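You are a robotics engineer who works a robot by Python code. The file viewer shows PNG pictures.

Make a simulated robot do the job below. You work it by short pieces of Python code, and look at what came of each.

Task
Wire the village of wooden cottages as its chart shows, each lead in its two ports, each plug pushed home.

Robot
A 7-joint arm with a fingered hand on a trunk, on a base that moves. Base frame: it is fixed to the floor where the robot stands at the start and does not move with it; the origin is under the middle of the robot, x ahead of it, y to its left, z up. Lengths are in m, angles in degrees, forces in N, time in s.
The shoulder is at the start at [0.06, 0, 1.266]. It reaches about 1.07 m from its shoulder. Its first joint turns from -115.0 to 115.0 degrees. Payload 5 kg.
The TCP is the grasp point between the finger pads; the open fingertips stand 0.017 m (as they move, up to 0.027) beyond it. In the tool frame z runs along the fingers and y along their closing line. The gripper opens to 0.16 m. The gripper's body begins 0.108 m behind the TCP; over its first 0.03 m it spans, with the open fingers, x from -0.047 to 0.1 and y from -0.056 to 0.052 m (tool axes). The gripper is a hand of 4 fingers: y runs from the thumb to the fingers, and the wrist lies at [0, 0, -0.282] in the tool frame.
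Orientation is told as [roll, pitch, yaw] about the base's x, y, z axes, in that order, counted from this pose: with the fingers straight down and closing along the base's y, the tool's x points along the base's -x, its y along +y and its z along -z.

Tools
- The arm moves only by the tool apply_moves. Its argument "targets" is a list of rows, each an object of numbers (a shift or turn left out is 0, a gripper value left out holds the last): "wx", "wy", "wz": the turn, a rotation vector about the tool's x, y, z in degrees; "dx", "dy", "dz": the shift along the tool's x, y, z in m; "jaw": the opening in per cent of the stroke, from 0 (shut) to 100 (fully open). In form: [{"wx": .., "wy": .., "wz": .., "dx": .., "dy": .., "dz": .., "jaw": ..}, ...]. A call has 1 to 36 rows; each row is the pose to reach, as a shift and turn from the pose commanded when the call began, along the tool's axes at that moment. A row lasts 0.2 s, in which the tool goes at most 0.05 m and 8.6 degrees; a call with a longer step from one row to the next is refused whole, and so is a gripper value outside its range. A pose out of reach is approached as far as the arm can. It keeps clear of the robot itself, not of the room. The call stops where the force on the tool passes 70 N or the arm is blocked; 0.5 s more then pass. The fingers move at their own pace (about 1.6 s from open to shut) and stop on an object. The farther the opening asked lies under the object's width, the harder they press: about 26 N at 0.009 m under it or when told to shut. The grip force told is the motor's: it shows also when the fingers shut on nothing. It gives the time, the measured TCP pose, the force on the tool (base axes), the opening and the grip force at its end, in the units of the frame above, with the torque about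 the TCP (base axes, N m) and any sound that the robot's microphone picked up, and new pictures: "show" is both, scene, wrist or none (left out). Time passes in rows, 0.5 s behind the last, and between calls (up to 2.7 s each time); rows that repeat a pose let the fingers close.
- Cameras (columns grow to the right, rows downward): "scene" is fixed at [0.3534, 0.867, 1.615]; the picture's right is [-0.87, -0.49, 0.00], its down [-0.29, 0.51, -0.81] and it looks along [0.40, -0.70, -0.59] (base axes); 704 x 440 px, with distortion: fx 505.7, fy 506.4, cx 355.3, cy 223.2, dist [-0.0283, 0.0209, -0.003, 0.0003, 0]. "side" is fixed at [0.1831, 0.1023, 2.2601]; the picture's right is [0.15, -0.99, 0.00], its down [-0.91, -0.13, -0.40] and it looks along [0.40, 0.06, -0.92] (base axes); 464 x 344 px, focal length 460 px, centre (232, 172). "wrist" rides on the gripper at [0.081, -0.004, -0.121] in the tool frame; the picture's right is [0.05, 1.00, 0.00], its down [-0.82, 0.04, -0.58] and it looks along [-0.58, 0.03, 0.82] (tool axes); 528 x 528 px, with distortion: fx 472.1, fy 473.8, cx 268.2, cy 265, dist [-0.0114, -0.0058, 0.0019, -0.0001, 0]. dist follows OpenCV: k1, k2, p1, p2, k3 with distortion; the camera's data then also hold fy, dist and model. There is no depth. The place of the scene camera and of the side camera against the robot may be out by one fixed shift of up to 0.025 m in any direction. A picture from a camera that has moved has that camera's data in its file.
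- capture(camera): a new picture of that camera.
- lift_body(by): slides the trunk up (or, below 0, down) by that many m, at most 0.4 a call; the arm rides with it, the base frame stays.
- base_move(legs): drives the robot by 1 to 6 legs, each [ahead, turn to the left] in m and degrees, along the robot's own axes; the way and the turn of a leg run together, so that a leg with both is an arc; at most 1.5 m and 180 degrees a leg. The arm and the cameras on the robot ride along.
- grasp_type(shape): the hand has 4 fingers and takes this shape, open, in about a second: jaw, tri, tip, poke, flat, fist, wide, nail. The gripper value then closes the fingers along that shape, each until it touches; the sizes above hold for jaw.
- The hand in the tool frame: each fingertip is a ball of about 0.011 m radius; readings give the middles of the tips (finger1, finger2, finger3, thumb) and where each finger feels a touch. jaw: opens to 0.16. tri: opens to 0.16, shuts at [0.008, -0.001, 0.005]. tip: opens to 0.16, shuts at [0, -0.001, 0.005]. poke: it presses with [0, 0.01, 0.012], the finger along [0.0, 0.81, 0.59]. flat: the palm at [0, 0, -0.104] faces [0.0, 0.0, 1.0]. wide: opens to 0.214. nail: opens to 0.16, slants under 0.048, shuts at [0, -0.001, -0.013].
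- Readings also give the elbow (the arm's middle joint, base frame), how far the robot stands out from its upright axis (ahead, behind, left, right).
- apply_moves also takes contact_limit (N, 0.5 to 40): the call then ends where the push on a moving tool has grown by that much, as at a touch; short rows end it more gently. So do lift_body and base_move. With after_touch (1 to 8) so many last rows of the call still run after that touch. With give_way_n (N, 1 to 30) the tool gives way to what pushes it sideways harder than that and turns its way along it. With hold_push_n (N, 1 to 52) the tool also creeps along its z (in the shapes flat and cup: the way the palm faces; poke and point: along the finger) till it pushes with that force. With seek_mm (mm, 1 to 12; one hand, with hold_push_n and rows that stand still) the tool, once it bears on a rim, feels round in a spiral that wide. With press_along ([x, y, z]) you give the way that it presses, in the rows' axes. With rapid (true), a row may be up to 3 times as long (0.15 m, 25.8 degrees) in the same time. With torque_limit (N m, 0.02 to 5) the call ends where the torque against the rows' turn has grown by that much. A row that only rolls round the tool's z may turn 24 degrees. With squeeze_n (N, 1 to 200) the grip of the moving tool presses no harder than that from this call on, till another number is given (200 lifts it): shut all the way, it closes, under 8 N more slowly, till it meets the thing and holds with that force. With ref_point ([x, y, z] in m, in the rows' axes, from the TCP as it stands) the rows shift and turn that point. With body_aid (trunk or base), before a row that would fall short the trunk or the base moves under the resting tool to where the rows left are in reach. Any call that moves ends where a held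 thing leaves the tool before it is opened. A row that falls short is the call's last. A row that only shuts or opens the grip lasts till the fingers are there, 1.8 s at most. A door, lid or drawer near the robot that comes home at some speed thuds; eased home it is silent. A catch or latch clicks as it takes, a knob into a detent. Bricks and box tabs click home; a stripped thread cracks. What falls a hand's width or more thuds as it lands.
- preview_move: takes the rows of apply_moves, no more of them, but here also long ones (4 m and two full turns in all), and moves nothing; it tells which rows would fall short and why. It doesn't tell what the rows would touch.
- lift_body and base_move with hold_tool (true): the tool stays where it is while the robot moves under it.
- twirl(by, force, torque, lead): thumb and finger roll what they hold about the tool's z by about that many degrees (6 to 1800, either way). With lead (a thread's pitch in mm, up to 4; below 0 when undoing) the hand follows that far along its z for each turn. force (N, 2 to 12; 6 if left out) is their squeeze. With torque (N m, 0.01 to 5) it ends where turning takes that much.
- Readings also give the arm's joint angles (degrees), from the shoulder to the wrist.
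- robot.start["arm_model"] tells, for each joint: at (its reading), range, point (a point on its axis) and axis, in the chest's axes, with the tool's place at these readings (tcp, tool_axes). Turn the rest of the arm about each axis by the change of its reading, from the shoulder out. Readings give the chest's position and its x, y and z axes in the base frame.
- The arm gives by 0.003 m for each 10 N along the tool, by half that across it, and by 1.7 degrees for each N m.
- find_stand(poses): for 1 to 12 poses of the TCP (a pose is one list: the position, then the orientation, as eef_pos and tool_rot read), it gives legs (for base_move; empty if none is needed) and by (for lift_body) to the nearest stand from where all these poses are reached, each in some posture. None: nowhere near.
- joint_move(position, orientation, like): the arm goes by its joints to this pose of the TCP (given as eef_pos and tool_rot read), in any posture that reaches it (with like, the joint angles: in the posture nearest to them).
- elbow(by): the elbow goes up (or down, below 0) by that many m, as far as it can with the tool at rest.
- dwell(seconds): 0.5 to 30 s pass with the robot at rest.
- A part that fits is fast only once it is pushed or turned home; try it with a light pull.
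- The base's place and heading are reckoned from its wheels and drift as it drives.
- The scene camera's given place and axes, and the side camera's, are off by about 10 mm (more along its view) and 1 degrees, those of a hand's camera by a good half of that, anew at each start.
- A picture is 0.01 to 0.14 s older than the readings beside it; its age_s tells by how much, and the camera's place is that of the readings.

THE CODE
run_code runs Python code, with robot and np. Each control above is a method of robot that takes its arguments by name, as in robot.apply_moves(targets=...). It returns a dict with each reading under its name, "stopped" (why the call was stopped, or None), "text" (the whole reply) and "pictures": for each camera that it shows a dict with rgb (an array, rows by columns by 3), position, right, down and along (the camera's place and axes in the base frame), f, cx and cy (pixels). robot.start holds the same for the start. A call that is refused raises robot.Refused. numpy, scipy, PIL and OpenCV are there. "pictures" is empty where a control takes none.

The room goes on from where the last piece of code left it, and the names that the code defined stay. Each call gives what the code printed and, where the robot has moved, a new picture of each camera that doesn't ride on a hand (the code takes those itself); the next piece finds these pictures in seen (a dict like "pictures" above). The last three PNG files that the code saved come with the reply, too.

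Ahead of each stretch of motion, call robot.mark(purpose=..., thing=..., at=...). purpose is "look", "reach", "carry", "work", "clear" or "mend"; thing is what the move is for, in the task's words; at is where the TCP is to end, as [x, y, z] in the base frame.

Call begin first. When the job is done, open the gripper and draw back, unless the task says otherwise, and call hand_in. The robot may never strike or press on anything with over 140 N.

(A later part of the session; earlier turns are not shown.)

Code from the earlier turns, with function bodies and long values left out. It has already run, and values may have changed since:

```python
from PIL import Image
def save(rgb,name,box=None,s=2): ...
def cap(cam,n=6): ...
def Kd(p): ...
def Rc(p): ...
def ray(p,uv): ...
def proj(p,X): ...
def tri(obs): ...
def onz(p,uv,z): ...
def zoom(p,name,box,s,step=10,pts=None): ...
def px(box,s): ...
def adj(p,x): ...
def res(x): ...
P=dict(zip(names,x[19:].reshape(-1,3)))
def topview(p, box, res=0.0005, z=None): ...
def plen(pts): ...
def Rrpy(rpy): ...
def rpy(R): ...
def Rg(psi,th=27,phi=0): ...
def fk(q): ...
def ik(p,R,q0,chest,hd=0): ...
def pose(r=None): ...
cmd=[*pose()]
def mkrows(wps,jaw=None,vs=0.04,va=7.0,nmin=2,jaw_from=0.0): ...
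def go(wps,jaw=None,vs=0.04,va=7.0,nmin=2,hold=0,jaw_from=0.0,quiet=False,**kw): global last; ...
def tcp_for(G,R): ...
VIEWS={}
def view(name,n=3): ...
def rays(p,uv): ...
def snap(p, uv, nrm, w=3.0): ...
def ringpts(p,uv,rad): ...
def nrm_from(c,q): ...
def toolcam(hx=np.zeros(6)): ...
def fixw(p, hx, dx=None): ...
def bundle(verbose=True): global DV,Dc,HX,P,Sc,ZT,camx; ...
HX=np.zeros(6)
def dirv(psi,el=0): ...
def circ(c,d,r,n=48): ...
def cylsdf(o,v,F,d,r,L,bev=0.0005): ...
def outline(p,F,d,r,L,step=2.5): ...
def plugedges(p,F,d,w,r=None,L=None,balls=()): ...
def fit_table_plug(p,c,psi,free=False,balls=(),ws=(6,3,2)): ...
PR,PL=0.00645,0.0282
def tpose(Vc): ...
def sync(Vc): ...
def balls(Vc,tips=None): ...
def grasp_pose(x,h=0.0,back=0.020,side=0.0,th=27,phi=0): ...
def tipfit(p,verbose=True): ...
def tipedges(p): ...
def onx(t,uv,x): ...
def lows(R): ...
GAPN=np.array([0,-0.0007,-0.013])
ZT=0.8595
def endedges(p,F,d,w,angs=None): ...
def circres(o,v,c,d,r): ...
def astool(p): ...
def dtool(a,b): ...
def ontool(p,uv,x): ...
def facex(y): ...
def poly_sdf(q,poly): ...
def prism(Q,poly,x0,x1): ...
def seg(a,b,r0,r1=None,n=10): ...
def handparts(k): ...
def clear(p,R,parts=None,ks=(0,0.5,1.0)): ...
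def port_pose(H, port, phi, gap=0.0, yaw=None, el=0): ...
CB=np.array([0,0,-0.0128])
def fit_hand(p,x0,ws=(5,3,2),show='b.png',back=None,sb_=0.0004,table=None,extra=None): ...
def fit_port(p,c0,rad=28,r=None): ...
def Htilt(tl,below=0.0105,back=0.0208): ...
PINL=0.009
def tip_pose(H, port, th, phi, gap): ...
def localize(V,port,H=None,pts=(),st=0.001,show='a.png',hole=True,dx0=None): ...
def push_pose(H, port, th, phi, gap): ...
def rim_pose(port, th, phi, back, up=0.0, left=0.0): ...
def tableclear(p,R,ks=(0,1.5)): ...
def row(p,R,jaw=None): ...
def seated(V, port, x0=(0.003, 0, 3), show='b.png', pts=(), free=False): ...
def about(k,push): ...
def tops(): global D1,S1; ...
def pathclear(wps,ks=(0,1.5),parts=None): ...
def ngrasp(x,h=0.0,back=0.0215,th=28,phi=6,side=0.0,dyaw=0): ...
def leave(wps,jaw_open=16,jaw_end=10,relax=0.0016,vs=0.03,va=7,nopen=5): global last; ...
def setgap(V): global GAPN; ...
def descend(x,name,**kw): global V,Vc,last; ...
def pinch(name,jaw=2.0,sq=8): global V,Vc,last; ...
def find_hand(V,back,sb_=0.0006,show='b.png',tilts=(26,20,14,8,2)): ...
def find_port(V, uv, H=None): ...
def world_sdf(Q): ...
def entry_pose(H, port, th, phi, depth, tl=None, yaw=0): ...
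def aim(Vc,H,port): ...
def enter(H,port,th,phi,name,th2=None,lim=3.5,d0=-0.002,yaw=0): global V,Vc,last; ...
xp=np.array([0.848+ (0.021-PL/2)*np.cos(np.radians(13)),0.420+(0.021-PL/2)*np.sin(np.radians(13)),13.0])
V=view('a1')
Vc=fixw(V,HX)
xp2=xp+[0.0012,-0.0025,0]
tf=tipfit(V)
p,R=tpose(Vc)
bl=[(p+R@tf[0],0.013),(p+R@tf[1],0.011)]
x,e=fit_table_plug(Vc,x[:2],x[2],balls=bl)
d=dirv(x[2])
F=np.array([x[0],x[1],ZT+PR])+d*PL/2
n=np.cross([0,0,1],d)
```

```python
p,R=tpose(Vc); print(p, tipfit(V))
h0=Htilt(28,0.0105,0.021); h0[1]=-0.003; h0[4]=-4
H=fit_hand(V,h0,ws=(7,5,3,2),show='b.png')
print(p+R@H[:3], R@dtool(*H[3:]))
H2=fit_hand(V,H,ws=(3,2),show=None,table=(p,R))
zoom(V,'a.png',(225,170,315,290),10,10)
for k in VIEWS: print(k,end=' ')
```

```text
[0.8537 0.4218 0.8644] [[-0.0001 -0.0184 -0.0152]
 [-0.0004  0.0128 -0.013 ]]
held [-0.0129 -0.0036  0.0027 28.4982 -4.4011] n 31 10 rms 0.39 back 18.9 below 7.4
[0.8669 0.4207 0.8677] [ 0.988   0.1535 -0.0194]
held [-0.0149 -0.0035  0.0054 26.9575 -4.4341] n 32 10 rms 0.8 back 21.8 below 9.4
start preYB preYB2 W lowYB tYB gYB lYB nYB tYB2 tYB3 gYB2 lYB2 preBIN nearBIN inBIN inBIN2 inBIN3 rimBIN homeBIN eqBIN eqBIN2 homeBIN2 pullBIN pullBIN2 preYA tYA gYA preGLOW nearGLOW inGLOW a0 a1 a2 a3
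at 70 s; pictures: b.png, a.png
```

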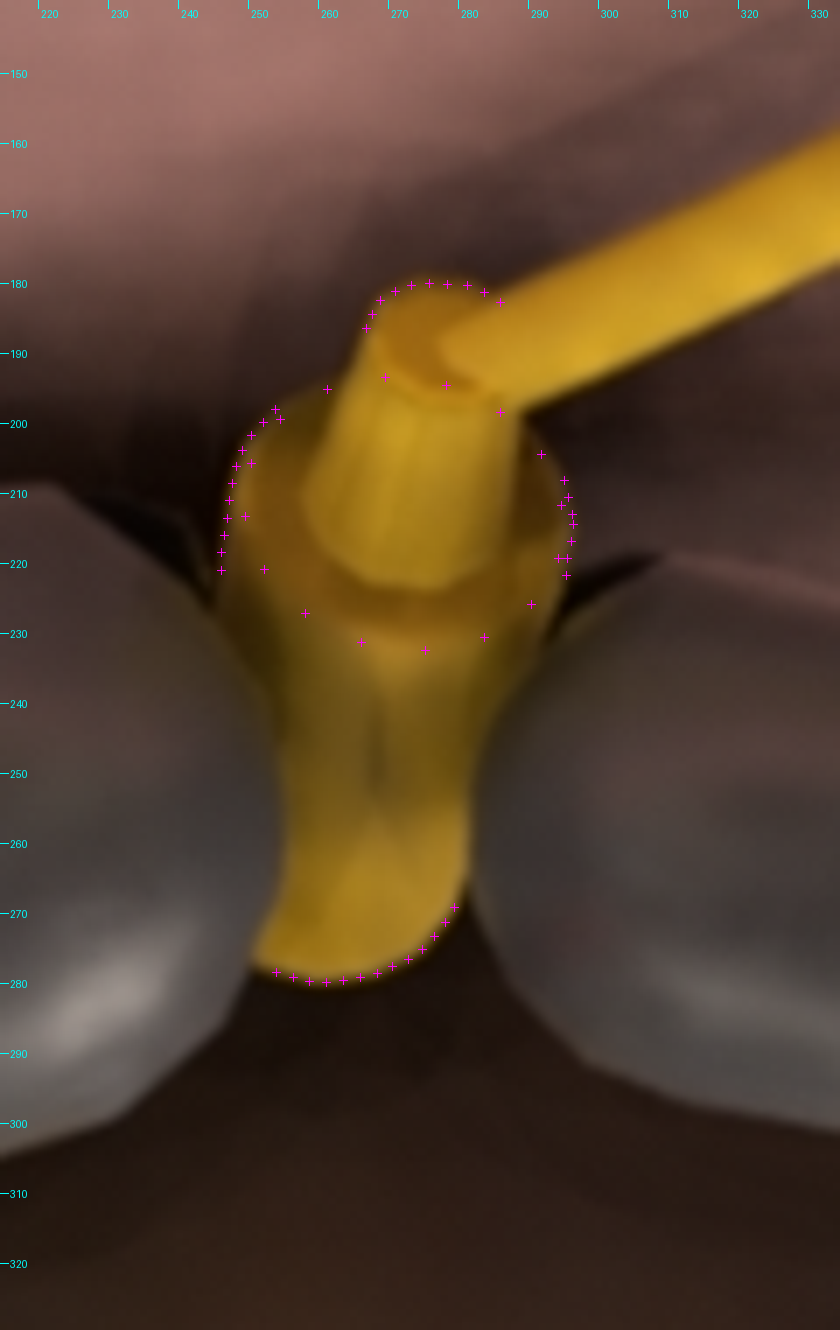

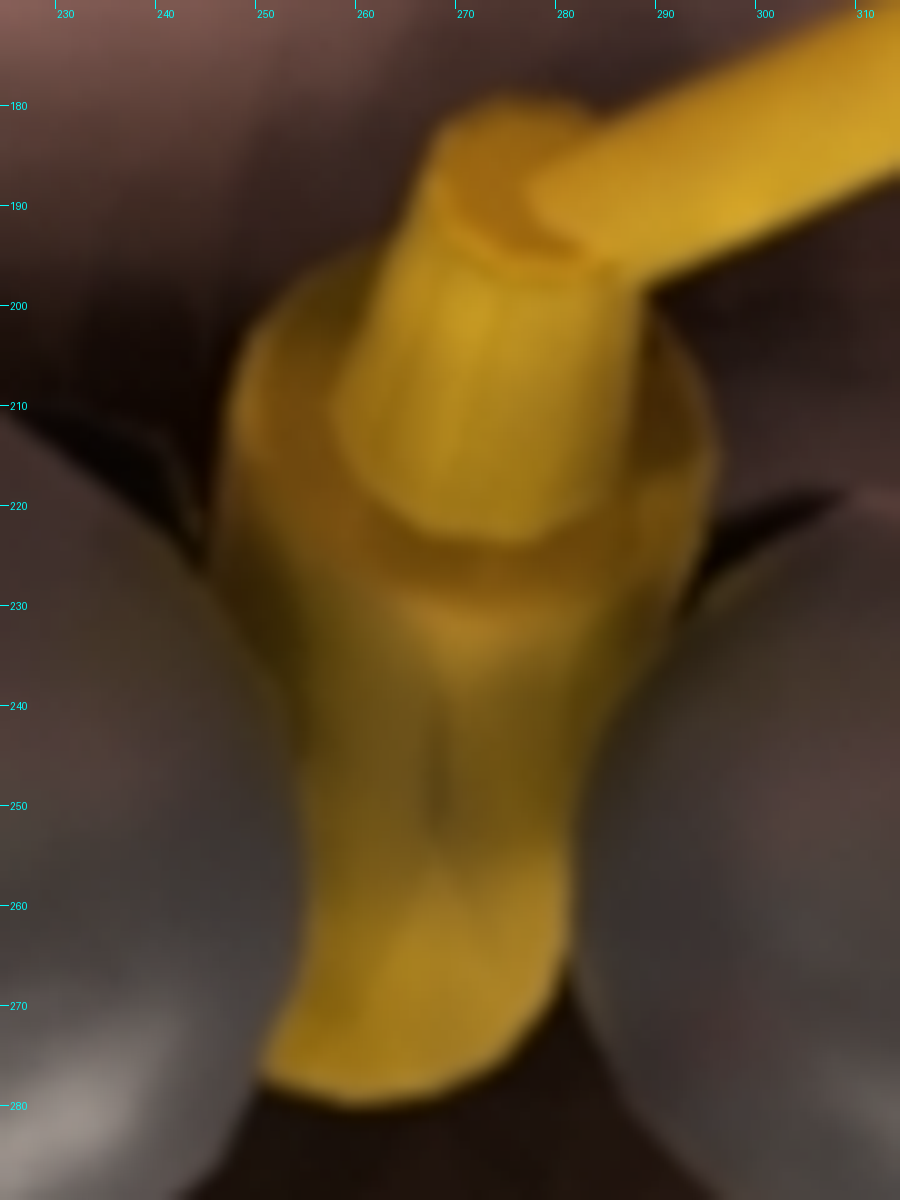

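```python
G=np.array(P['GLOW']); Hm=(H+H2)/2
for th in(28,22,16):
    print(th,[(phi,)+tuple(map(lambda v:v if isinstance(v,str) else float(v),clear(*entry_pose(Hm,G,th,phi,0.005,tl=th),ks=(0,1,1.5))))+(float(tableclear(*entry_pose(Hm,G,th,phi,0.005,tl=th))),) for phi in(36,40,43,46,50)])
pe,Re=entry_pose(Hm,G,28,44,-0.004)
p0=cmd[0]
wps=[(p0+[-0.003,0,0.010],cmd[1]),(pe+[-0.022,0,0.002],Rg(6,28,30)),(pe+[-0.014,0,0.003],Re)]
print(pe,pathclear(wps,ks=(1,1.5)),len(mkrows(wps,vs=0.015,va=6)))
```

```text
28 [(36, 1.7, 'f3-box1.5', 18.2), (40, 6.9, 'f3-box1.5', 15.3), (43, 10.6, 'f3-box1.5', 13.2), (46, 10.9, 'th-box0', 11.2), (50, 10.9, 'th-box0', 8.3)]
22 [(36, -1.2, 'f3-box1.5', 18.6), (40, 4.1, 'f3-box1.5', 15.8), (43, 7.9, 'f3-box1.5', 13.6), (46, 9.7, 'th-box0', 11.6), (50, 9.7, 'th-box0', 8.9)]
16 [(36, -4.2, 'f3-box1.5', 18.9), (40, -2.6, 'palm-redroof0', 16.0), (43, -1.8, 'palm-redroof0', 13.9), (46, -1.6, 'palm-redroof0', 11.8), (50, -0.8, 'palm-redroof0', 9.1)]
[0.8506 0.4198 0.8995] ((8.4, 'f3-box1.5', -9.7), -9.7, (21.5, 'f3-box1.5', 15.4)) 10
at 70 s; pictures: none, as the robot has not moved
```

```python
robot.mark(purpose='carry',thing='yellow plug to light box GLOW',at=[float(v) for v in pe])
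p0,Ra=cmd
go([(p0+[-0.003,0,0.007],Ra),(p0+[-0.012,0,0.018],Rg(11,28,14))],vs=0.008,va=4)
V=view('a4'); H=fit_hand(V,Hm,ws=(6,4,3,2),show='b.png'); print(tipfit(V))
```

```text
4 rows time_s: 71.3
eef_pos: [0.8422, 0.422, 0.8803]
tool_rot: [15.0, -27.4, 3.7]
wrist_force: [0.4, 0.4, -0.3]
wrist_torque: [0.0, 0.04, -0.04]
opening: 0.0055
finger_force: 6.0
shape: nail
fingertips: [[0.0297, 0.1015, 0.0024], [0.0002, 0.0116, -0.0124], [-0.03, 0.0946, 0.0044], [-0.0011, -0.0167, -0.0137]]
touch: [-, [0.0032, 0.0043, -0.0033], -, [0.0004, -0.0088, -0.0016]]
joint angles: [-14.6, 84.8, 37.8, 40.8, -59.8, 38.3, -61.3]
elbow: [0.4297, 0.1208, 1.2701]
joints allow a turn about the tool's z of: [270.0, -110.0]
trunk travel left (down, up): [-0.876, 0.114]
robot x, y, heading: [0.0, -0.0023, -0.2]
stands out: [0.87, 0.302, 0.533, 0.345]
chest position: [0.0, 0.0002, 1.2671]
chest axes: [[1.0, 0.0, -0.0001], [0.0, 1.0, -0.0002], [0.0001, 0.0002, 1.0]]
err mm [ 0.5282  0.2464 -2.1491]
held [-0.0166 -0.0027  0.0082 25.0367 -3.5232] n 30 10 rms 0.75 back 24.0 below 12.0
[[-0.0005 -0.0174 -0.0137]
 [ 0.0002  0.0128 -0.0124]]
at 71 s; pictures: scene, side, b.png
```

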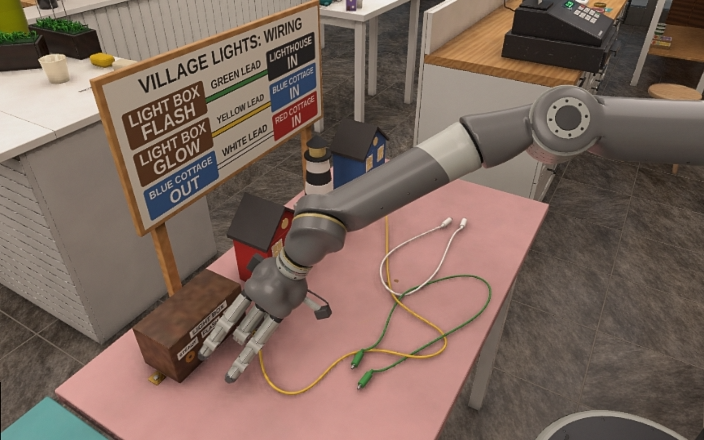

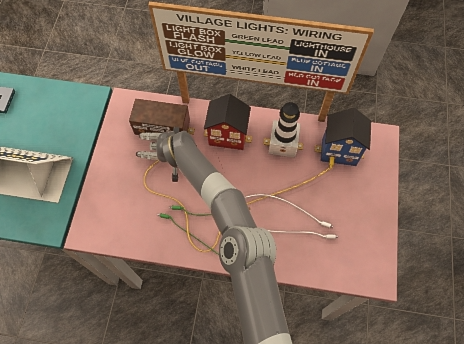

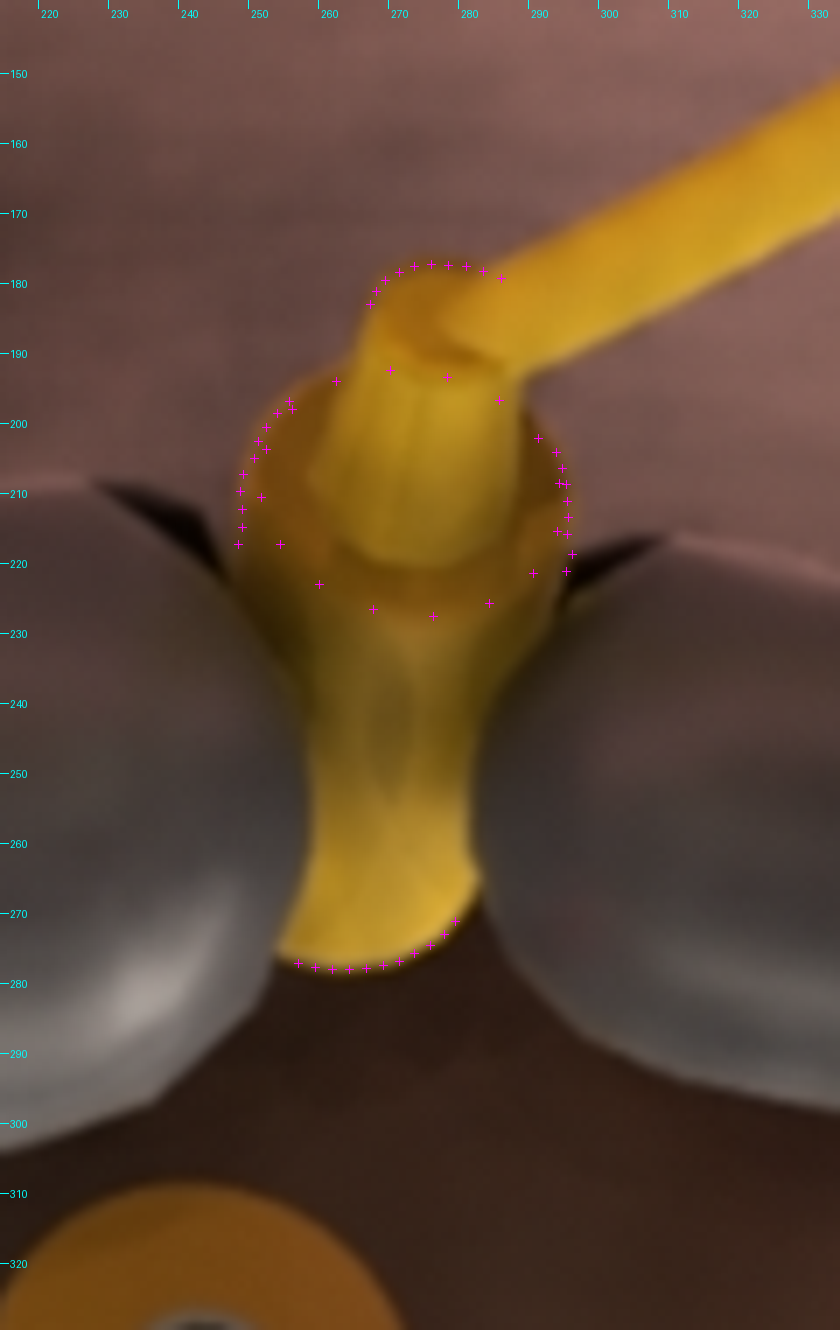

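```python
BK=0.0218
H=fit_hand(V,H,ws=(3,2),back=BK,show=None)
Vc=localize(V,G,H,show=None); sync(Vc)
pe,Re=entry_pose(H,G,H[3],44,-0.005)
wps=[(pe+[-0.010,0,-0.002],Rg(5,27,34)),(pe,Re)]
print(pathclear(wps,ks=(1,1.5)))
go(wps,vs=0.012,va=5.5)
V=view('a5'); H=fit_hand(V,H,ws=(6,4,3,2),back=BK,show='b.png'); Vc=localize(V,G,H); aim(Vc,H,G)
```

```text
held [-0.0149 -0.0028  0.0061 26.3513 -3.4808] n 29 10 rms 0.72 back 21.9 below 10.3
view shift mm [ 0.27  0.37 -0.36] [-0. -0. -0.] n 48 rms 0.07 []
((8.9, 'f3-box1.5', 20.5), 13.7, (12.8, 'f3-box1.5', 13.7))
7 rows time_s: 73.3
eef_pos: [0.8463, 0.4174, 0.901]
tool_rot: [47.7, -20.7, -17.8]
wrist_force: [0.6, 0.4, -0.7]
wrist_torque: [0.02, -0.04, -0.01]
opening: 0.0055
finger_force: 5.9
shape: nail
fingertips: [[0.0297, 0.1015, 0.0024], [0.0002, 0.0116, -0.0124], [-0.03, 0.0946, 0.0044], [-0.0011, -0.0167, -0.0137]]
touch: [-, [0.0032, 0.0032, -0.0035], -, [0.0004, -0.0094, -0.0017]]
joint angles: [4.2, 90.4, 57.3, 55.6, -48.6, 16.2, -61.1]
elbow: [0.4466, 0.0056, 1.2437]
joints allow a turn about the tool's z of: [310.0, -120.0]
trunk travel left (down, up): [-0.876, 0.114]
robot x, y, heading: [0.0, -0.0023, -0.2]
stands out: [0.887, 0.302, 0.516, 0.345]
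chest position: [-0.0001, -0.0, 1.2671]
chest axes: [[1.0, 0.0, 0.0], [0.0, 1.0, -0.0001], [0.0, 0.0001, 1.0]]
err mm [-1.4077 -0.7054  0.6615]
held [-0.0144 -0.0028  0.0052 25.1009 -3.265 ] n 30 10 rms 0.7 back 20.8 below 10.1
view shift mm [ 0.07 -0.07 -0.  ] [ 0.  0. -0.] n 18 rms 0.09 []
pin tip - port (in, left, up) mm [-7.23 -0.21  0.73] yaw off -0.9 elev 0.8
at 73 s; pictures: scene, side, b.png, a.png
```

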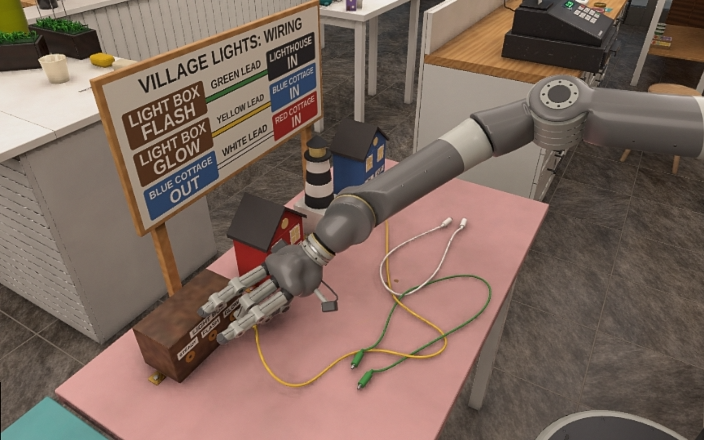

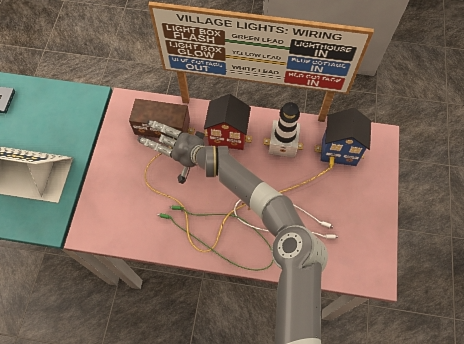

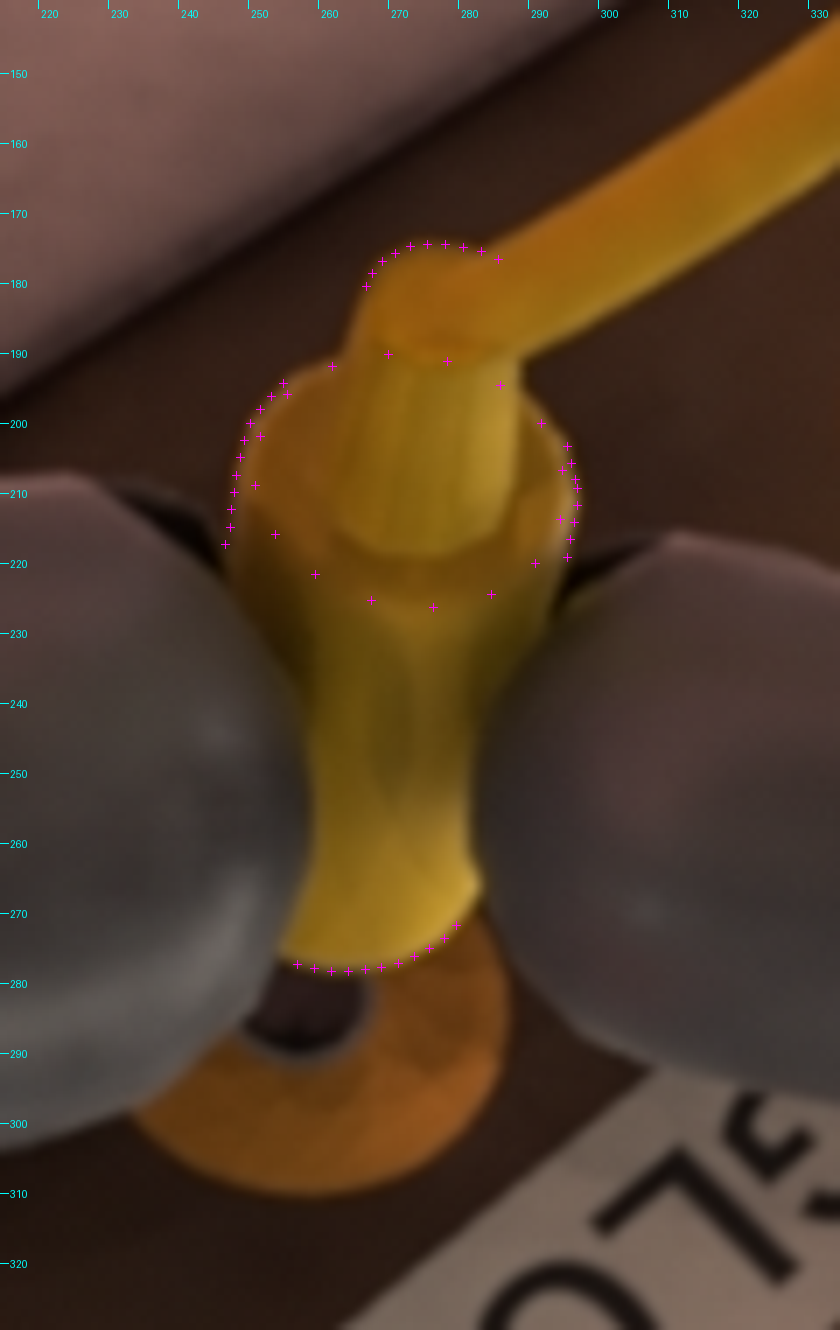

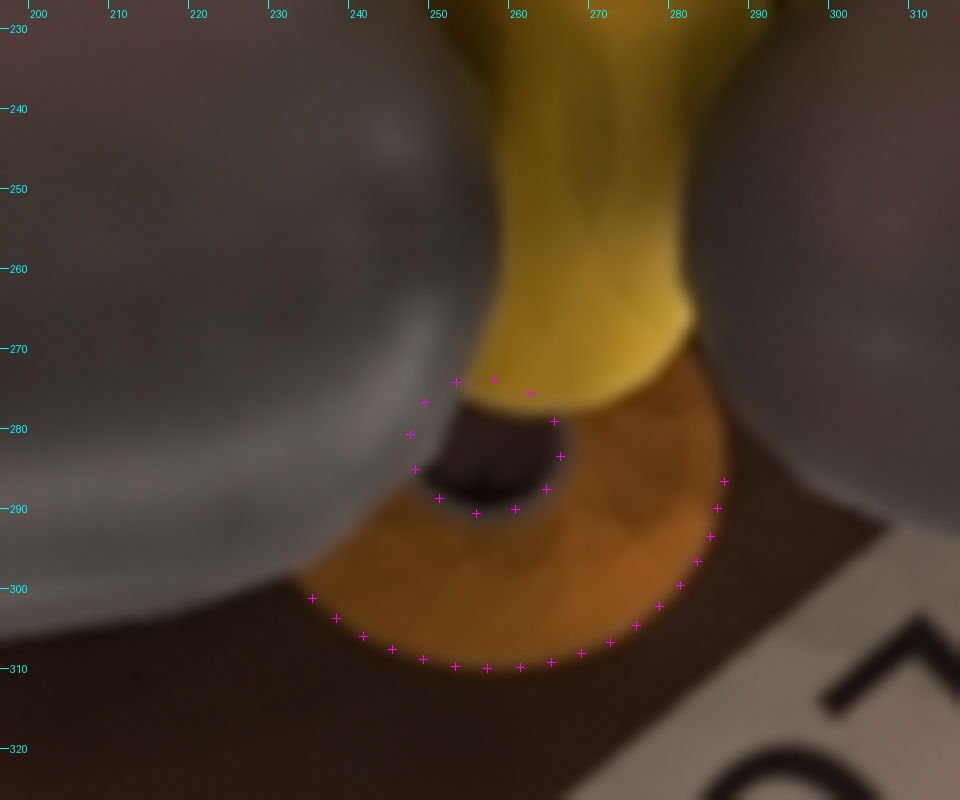

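```python
sync(Vc)
He=H.copy(); He[3]-=0.3
pe,Re=entry_pose(H,G,He[3],44,0.005,tl=He[3])
robot.mark(purpose='work',thing='yellow plug into light box GLOW',at=[float(v) for v in pe])
enter(H,G,H[3]-0.3,44,'a6',d0=-0.003)
H6=fit_hand(V,H,ws=(6,4,3,2),back=0.021,show='b.png'); Vc=fixw(V,HX); aim(Vc,H6,G)
```

```text
time_s: 75.7
eef_pos: [0.8602, 0.4176, 0.9014]
tool_rot: [47.6, -19.9, -16.7]
wrist_force: [-2.1, -1.6, -0.3]
wrist_torque: [0.01, 0.02, -0.05]
opening: 0.0053
finger_force: 6.7
shape: nail
fingertips: [[0.0297, 0.1015, 0.0024], [0.0002, 0.0116, -0.0124], [-0.03, 0.0946, 0.0044], [0.0004, -0.0172, -0.0156]]
touch: [-, [0.006, 0.0047, -0.0014], -, [0.0049, -0.0078, -0.0017]]
joint angles: [3.2, 94.0, 62.6, 48.6, -48.8, 22.8, -69.7]
elbow: [0.4463, 0.0119, 1.2228]
joints allow a turn about the tool's z of: [300.0, -110.0]
trunk travel left (down, up): [-0.876, 0.114]
robot x, y, heading: [0.0, -0.0023, -0.2]
stands out: [0.901, 0.302, 0.515, 0.345]
chest position: [-0.0001, 0.0001, 1.2671]
chest axes: [[1.0, 0.0, 0.0], [0.0, 1.0, -0.0002], [0.0, 0.0002, 1.0]]
held [-0.016  -0.0021  0.0031 11.3124 -1.1788] n 35 10 rms 1.16 back 18.9 below 12.5
pin tip - port (in, left, up) mm [ 7.17 -2.78  3.96] yaw off -8.2 elev 11.4
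at 76 s; pictures: scene, side, b.png
```

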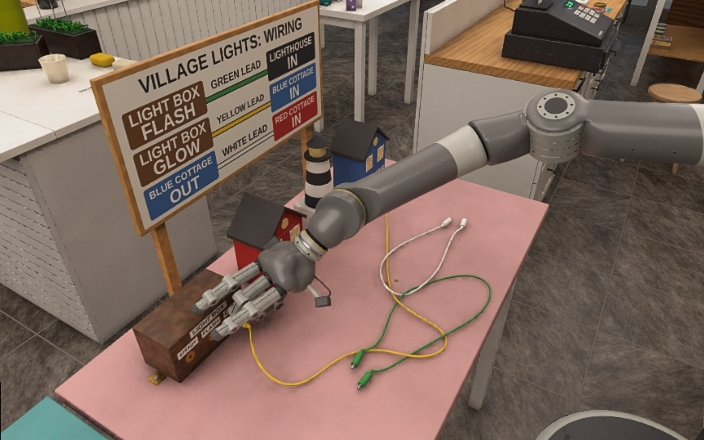

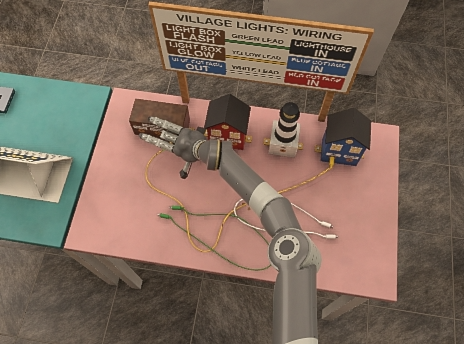

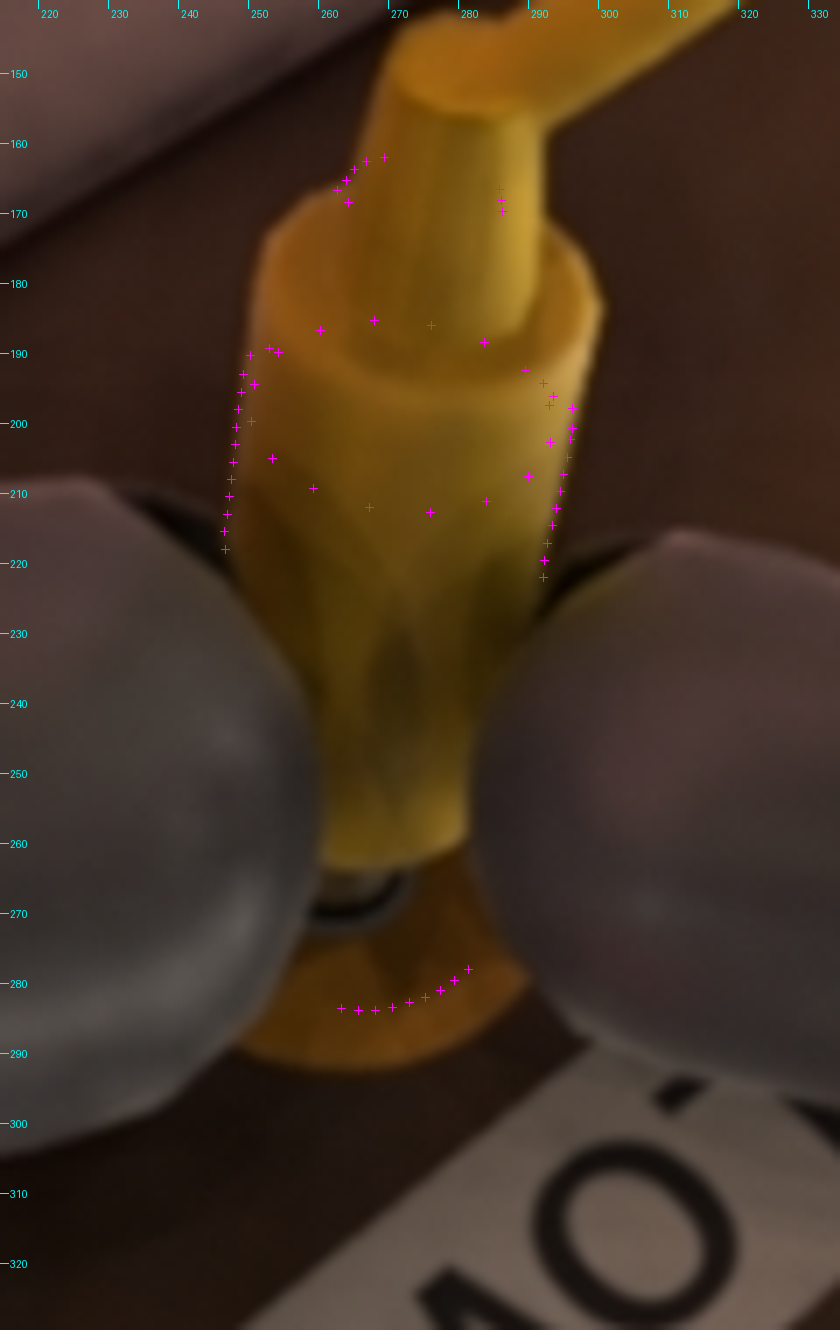

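```python
for x0 in((0.001,-6,8),(0.003,-6,8),(0.001,-8,11)):
    try: Vc,xs=seated(V,G,x0)
    except Exception as e_: print('fail',e_)
h0=Htilt(14,0.0105,0.013); h0[1]=-0.002; h0[4]=-2
H6=fit_hand(V,h0,ws=(7,5,3,2),show='a.png'); aim(Vc,H6,G)
```

```text
view shift mm [ 0.13 -0.03  0.41] [0. 0. 0.] n 9 rms 0.05 []
view shift mm [ 0.13 -0.03  0.41] [0. 0. 0.] n 9 rms 0.05 []
pin in mm 1.17 yaw -4.7 elev 5.2 off [-0.  0.] n 50 10 rms 0.73 pads at [-22.7  -7.    7.9]
view shift mm [ 0.13 -0.03  0.41] [0. 0. 0.] n 9 rms 0.05 []
view shift mm [ 0.13 -0.03  0.41] [0. 0. 0.] n 9 rms 0.05 []
pin in mm 1.17 yaw -4.7 elev 5.2 off [-0.  0.] n 50 10 rms 0.73 pads at [-22.7  -7.    7.9]
view shift mm [ 0.13 -0.03  0.41] [0. 0. 0.] n 9 rms 0.05 []
view shift mm [ 0.13 -0.03  0.41] [0. 0. 0.] n 9 rms 0.05 []
pin in mm 1.28 yaw -5.5 elev 6.0 off [-0.  0.] n 52 10 rms 1.58 pads at [-22.7  -7.    7.9]
held [-0.0081 -0.0028  0.0029 17.9462 -3.8362] n 48 8 rms 0.56 back 12.7 below 12.4
pin tip - port (in, left, up) mm [ 0.28 -1.    0.29] yaw off -5.3 elev 4.8
at 76 s; pictures: b.png, a.png
```

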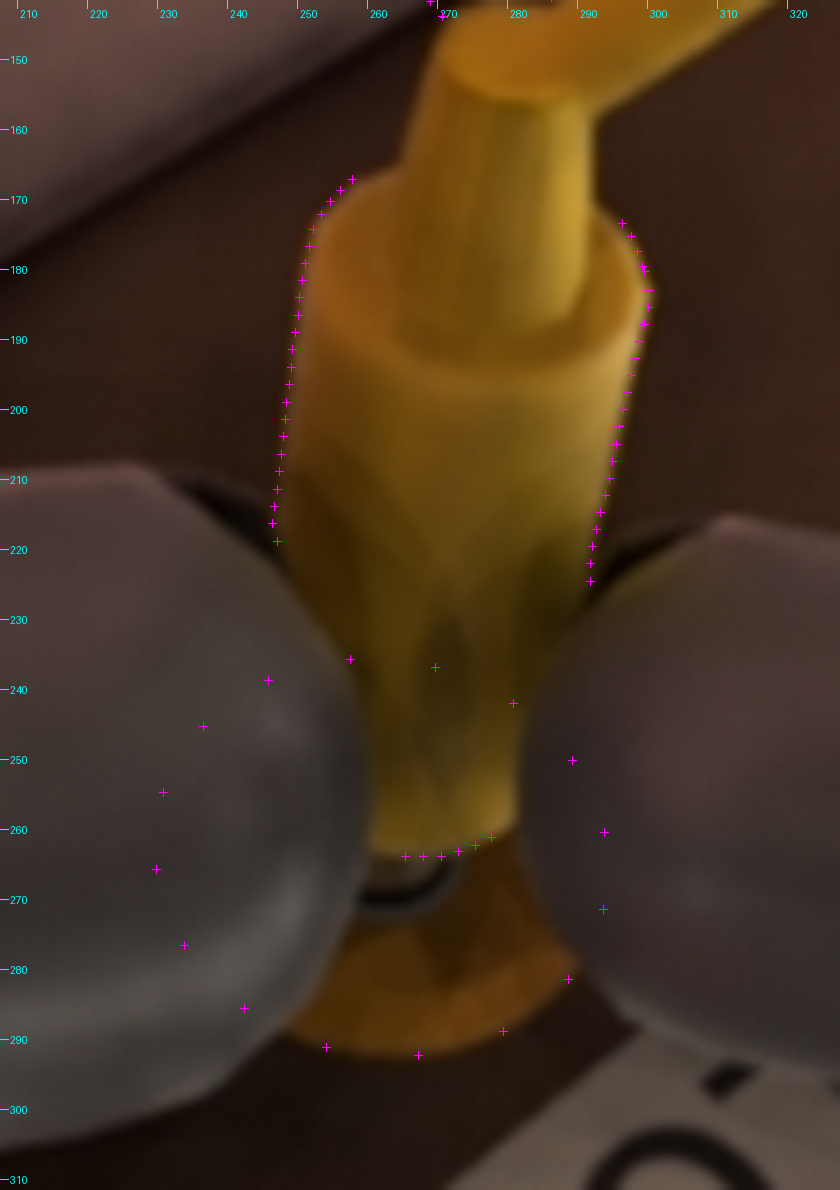

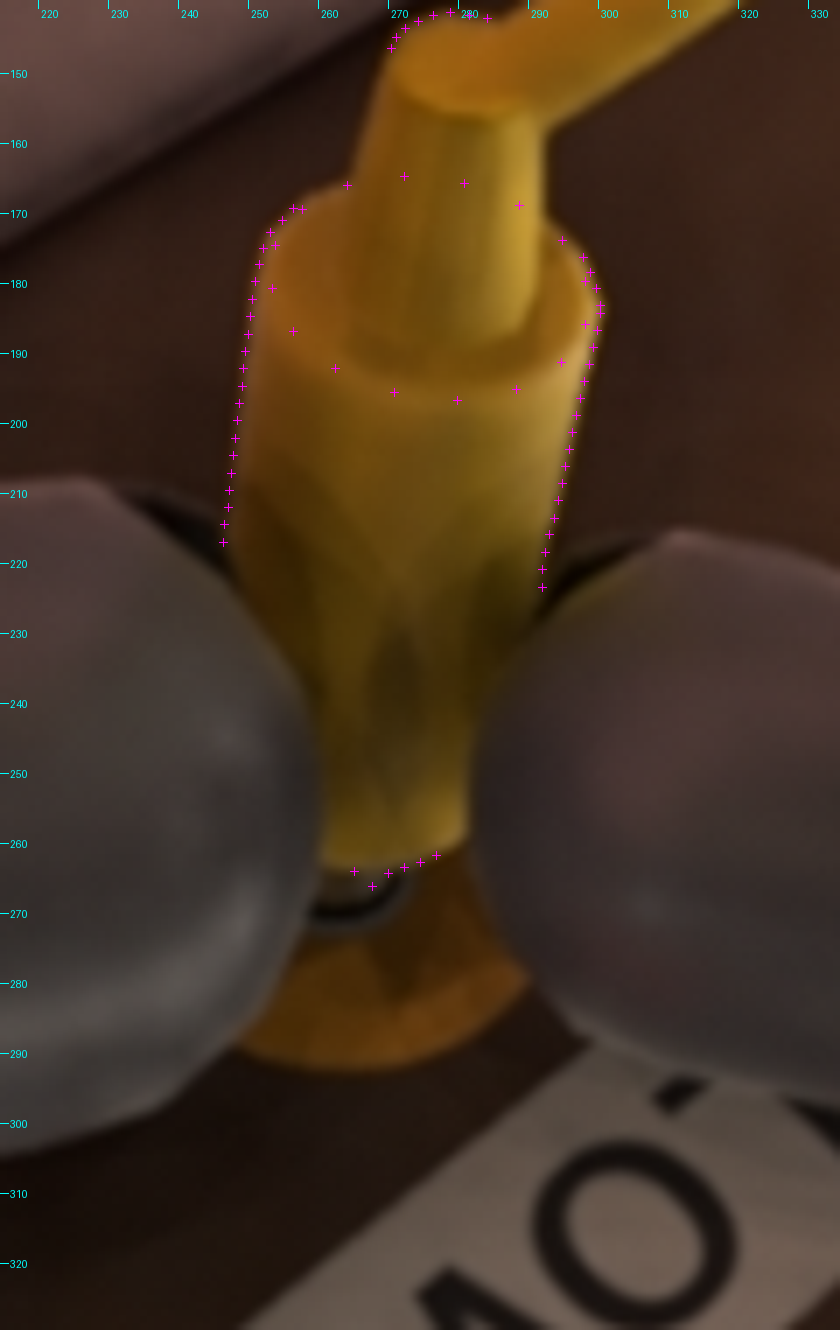

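```python
last=robot.dwell(seconds=0.5); print(last['text'])
V=view('a7',6)
ims=[]
for k in('inBIN','inBIN2','inBIN3','nearGLOW','inGLOW','a7'):
    im=np.array(zoom(VIEWS[k],None,(235,235,305,305),7,10)).astype(float); im=(255*(im/255)**0.6).astype(np.uint8); ims.append(im)
Image.fromarray(np.vstack([np.hstack(ims[:3]),np.hstack(ims[3:])])).save('a.png')
S=cap('scene'); zoom(S,'b.png',(215,295,285,355),12,10)
```

```text
time_s: 76.2
eef_pos: [0.8606, 0.4173, 0.9012]
tool_rot: [47.6, -19.9, -16.7]
wrist_force: [-0.3, 0.0, 0.6]
mean force: [-0.31, 0.19, -0.11]
wrist_torque: [-0.04, 0.01, 0.02]
opening: 0.0
finger_force: 0.0
shape: nail
fingertips: [[0.03, 0.1071, -0.0011], [-0.0001, 0.0068, -0.0134], [-0.0302, 0.1026, 0.0015], [-0.0004, -0.0135, -0.0155]]
joint angles: [3.2, 94.0, 62.7, 48.5, -48.8, 22.8, -69.8]
elbow: [0.4467, 0.0142, 1.2212]
trunk travel left (down, up): [-0.876, 0.114]
robot x, y, heading: [0.0, -0.0023, -0.2]
stands out: [0.9, 0.302, 0.516, 0.345]
chest position: [0.0007, 0.0008, 1.2689]
chest axes: [[1.0, -0.0001, -0.0001], [0.0001, 1.0, -0.0001], [0.0001, 0.0001, 1.0]]
at 76 s; pictures: scene, side, a.png, b.png
```

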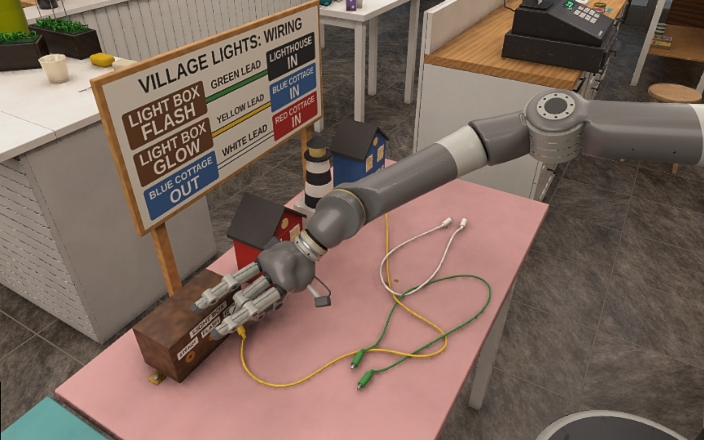

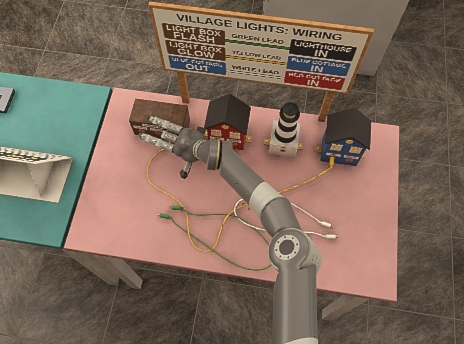

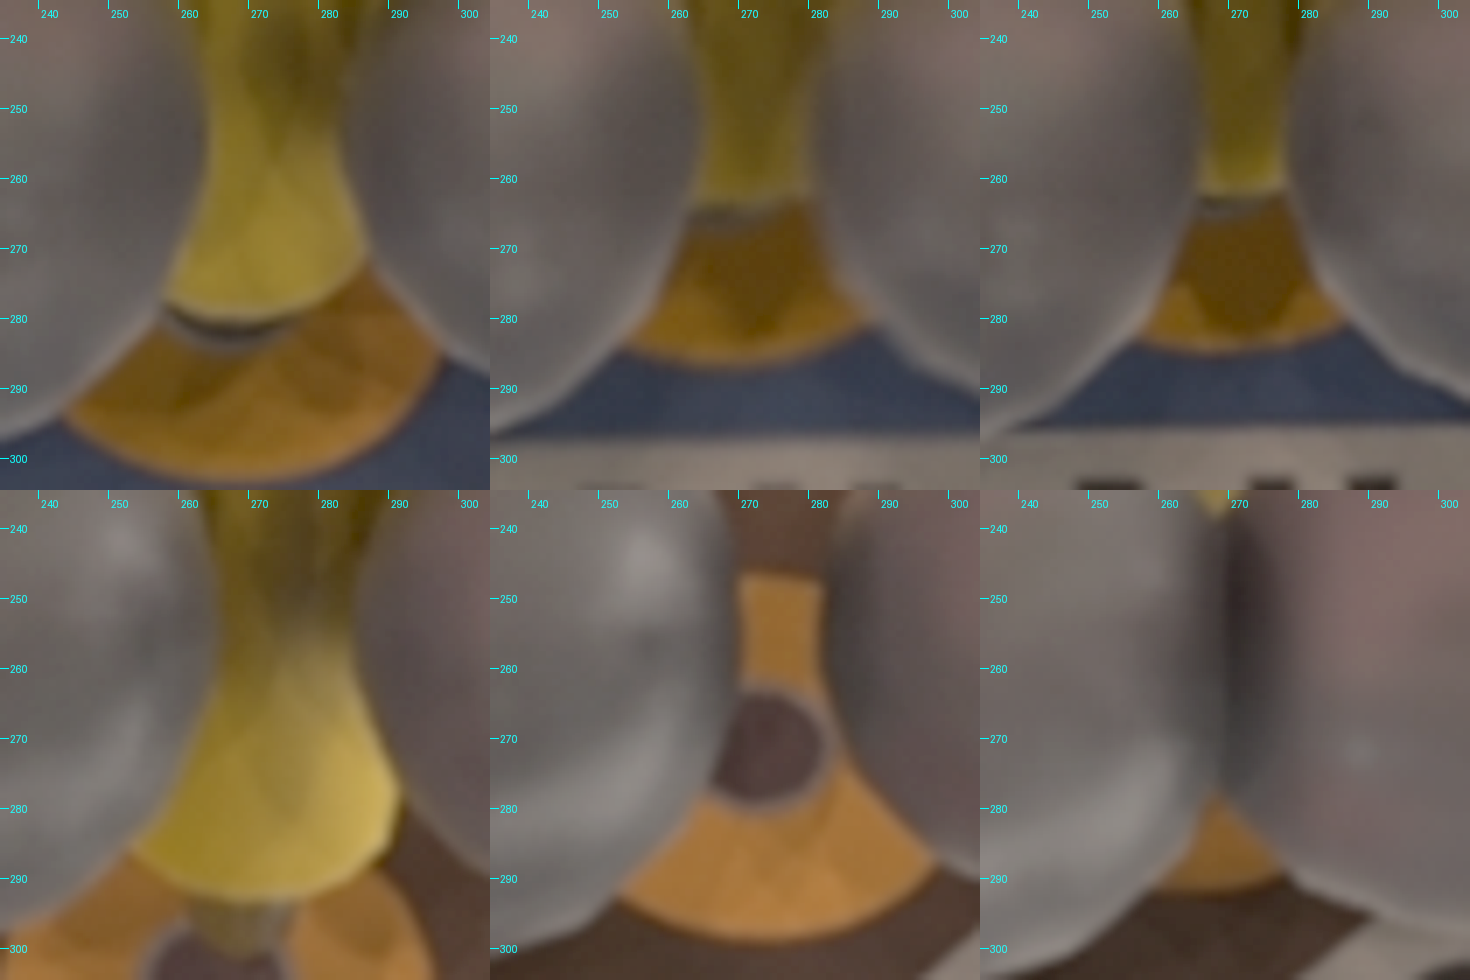

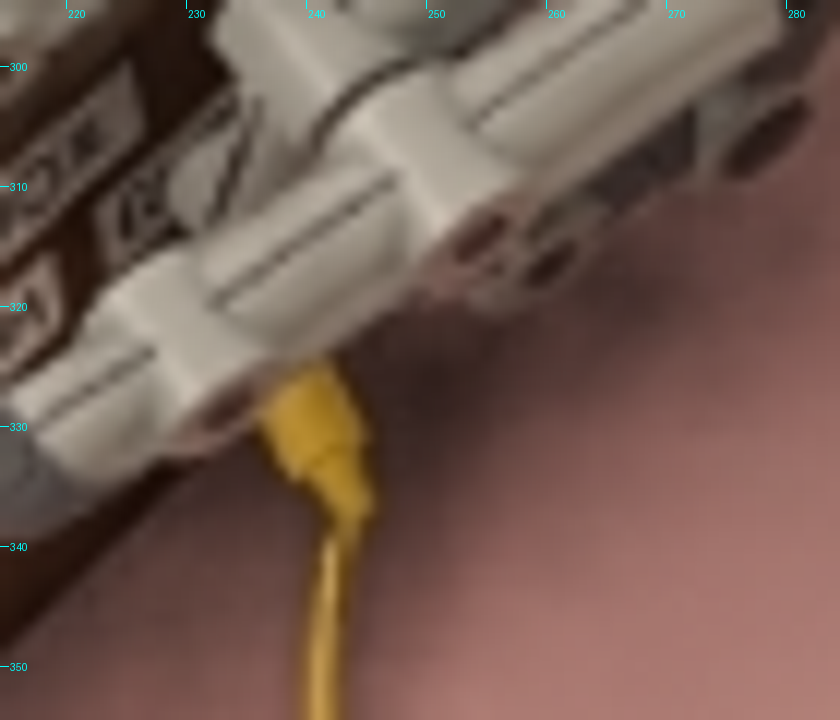

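```python
zoom(V,'a.png',(120,40,420,340),4,20)
S=cap('scene'); zoom(S,'b.png',(195,285,295,385),10,10)
```

```text
at 76 s; pictures: a.png, b.png
```

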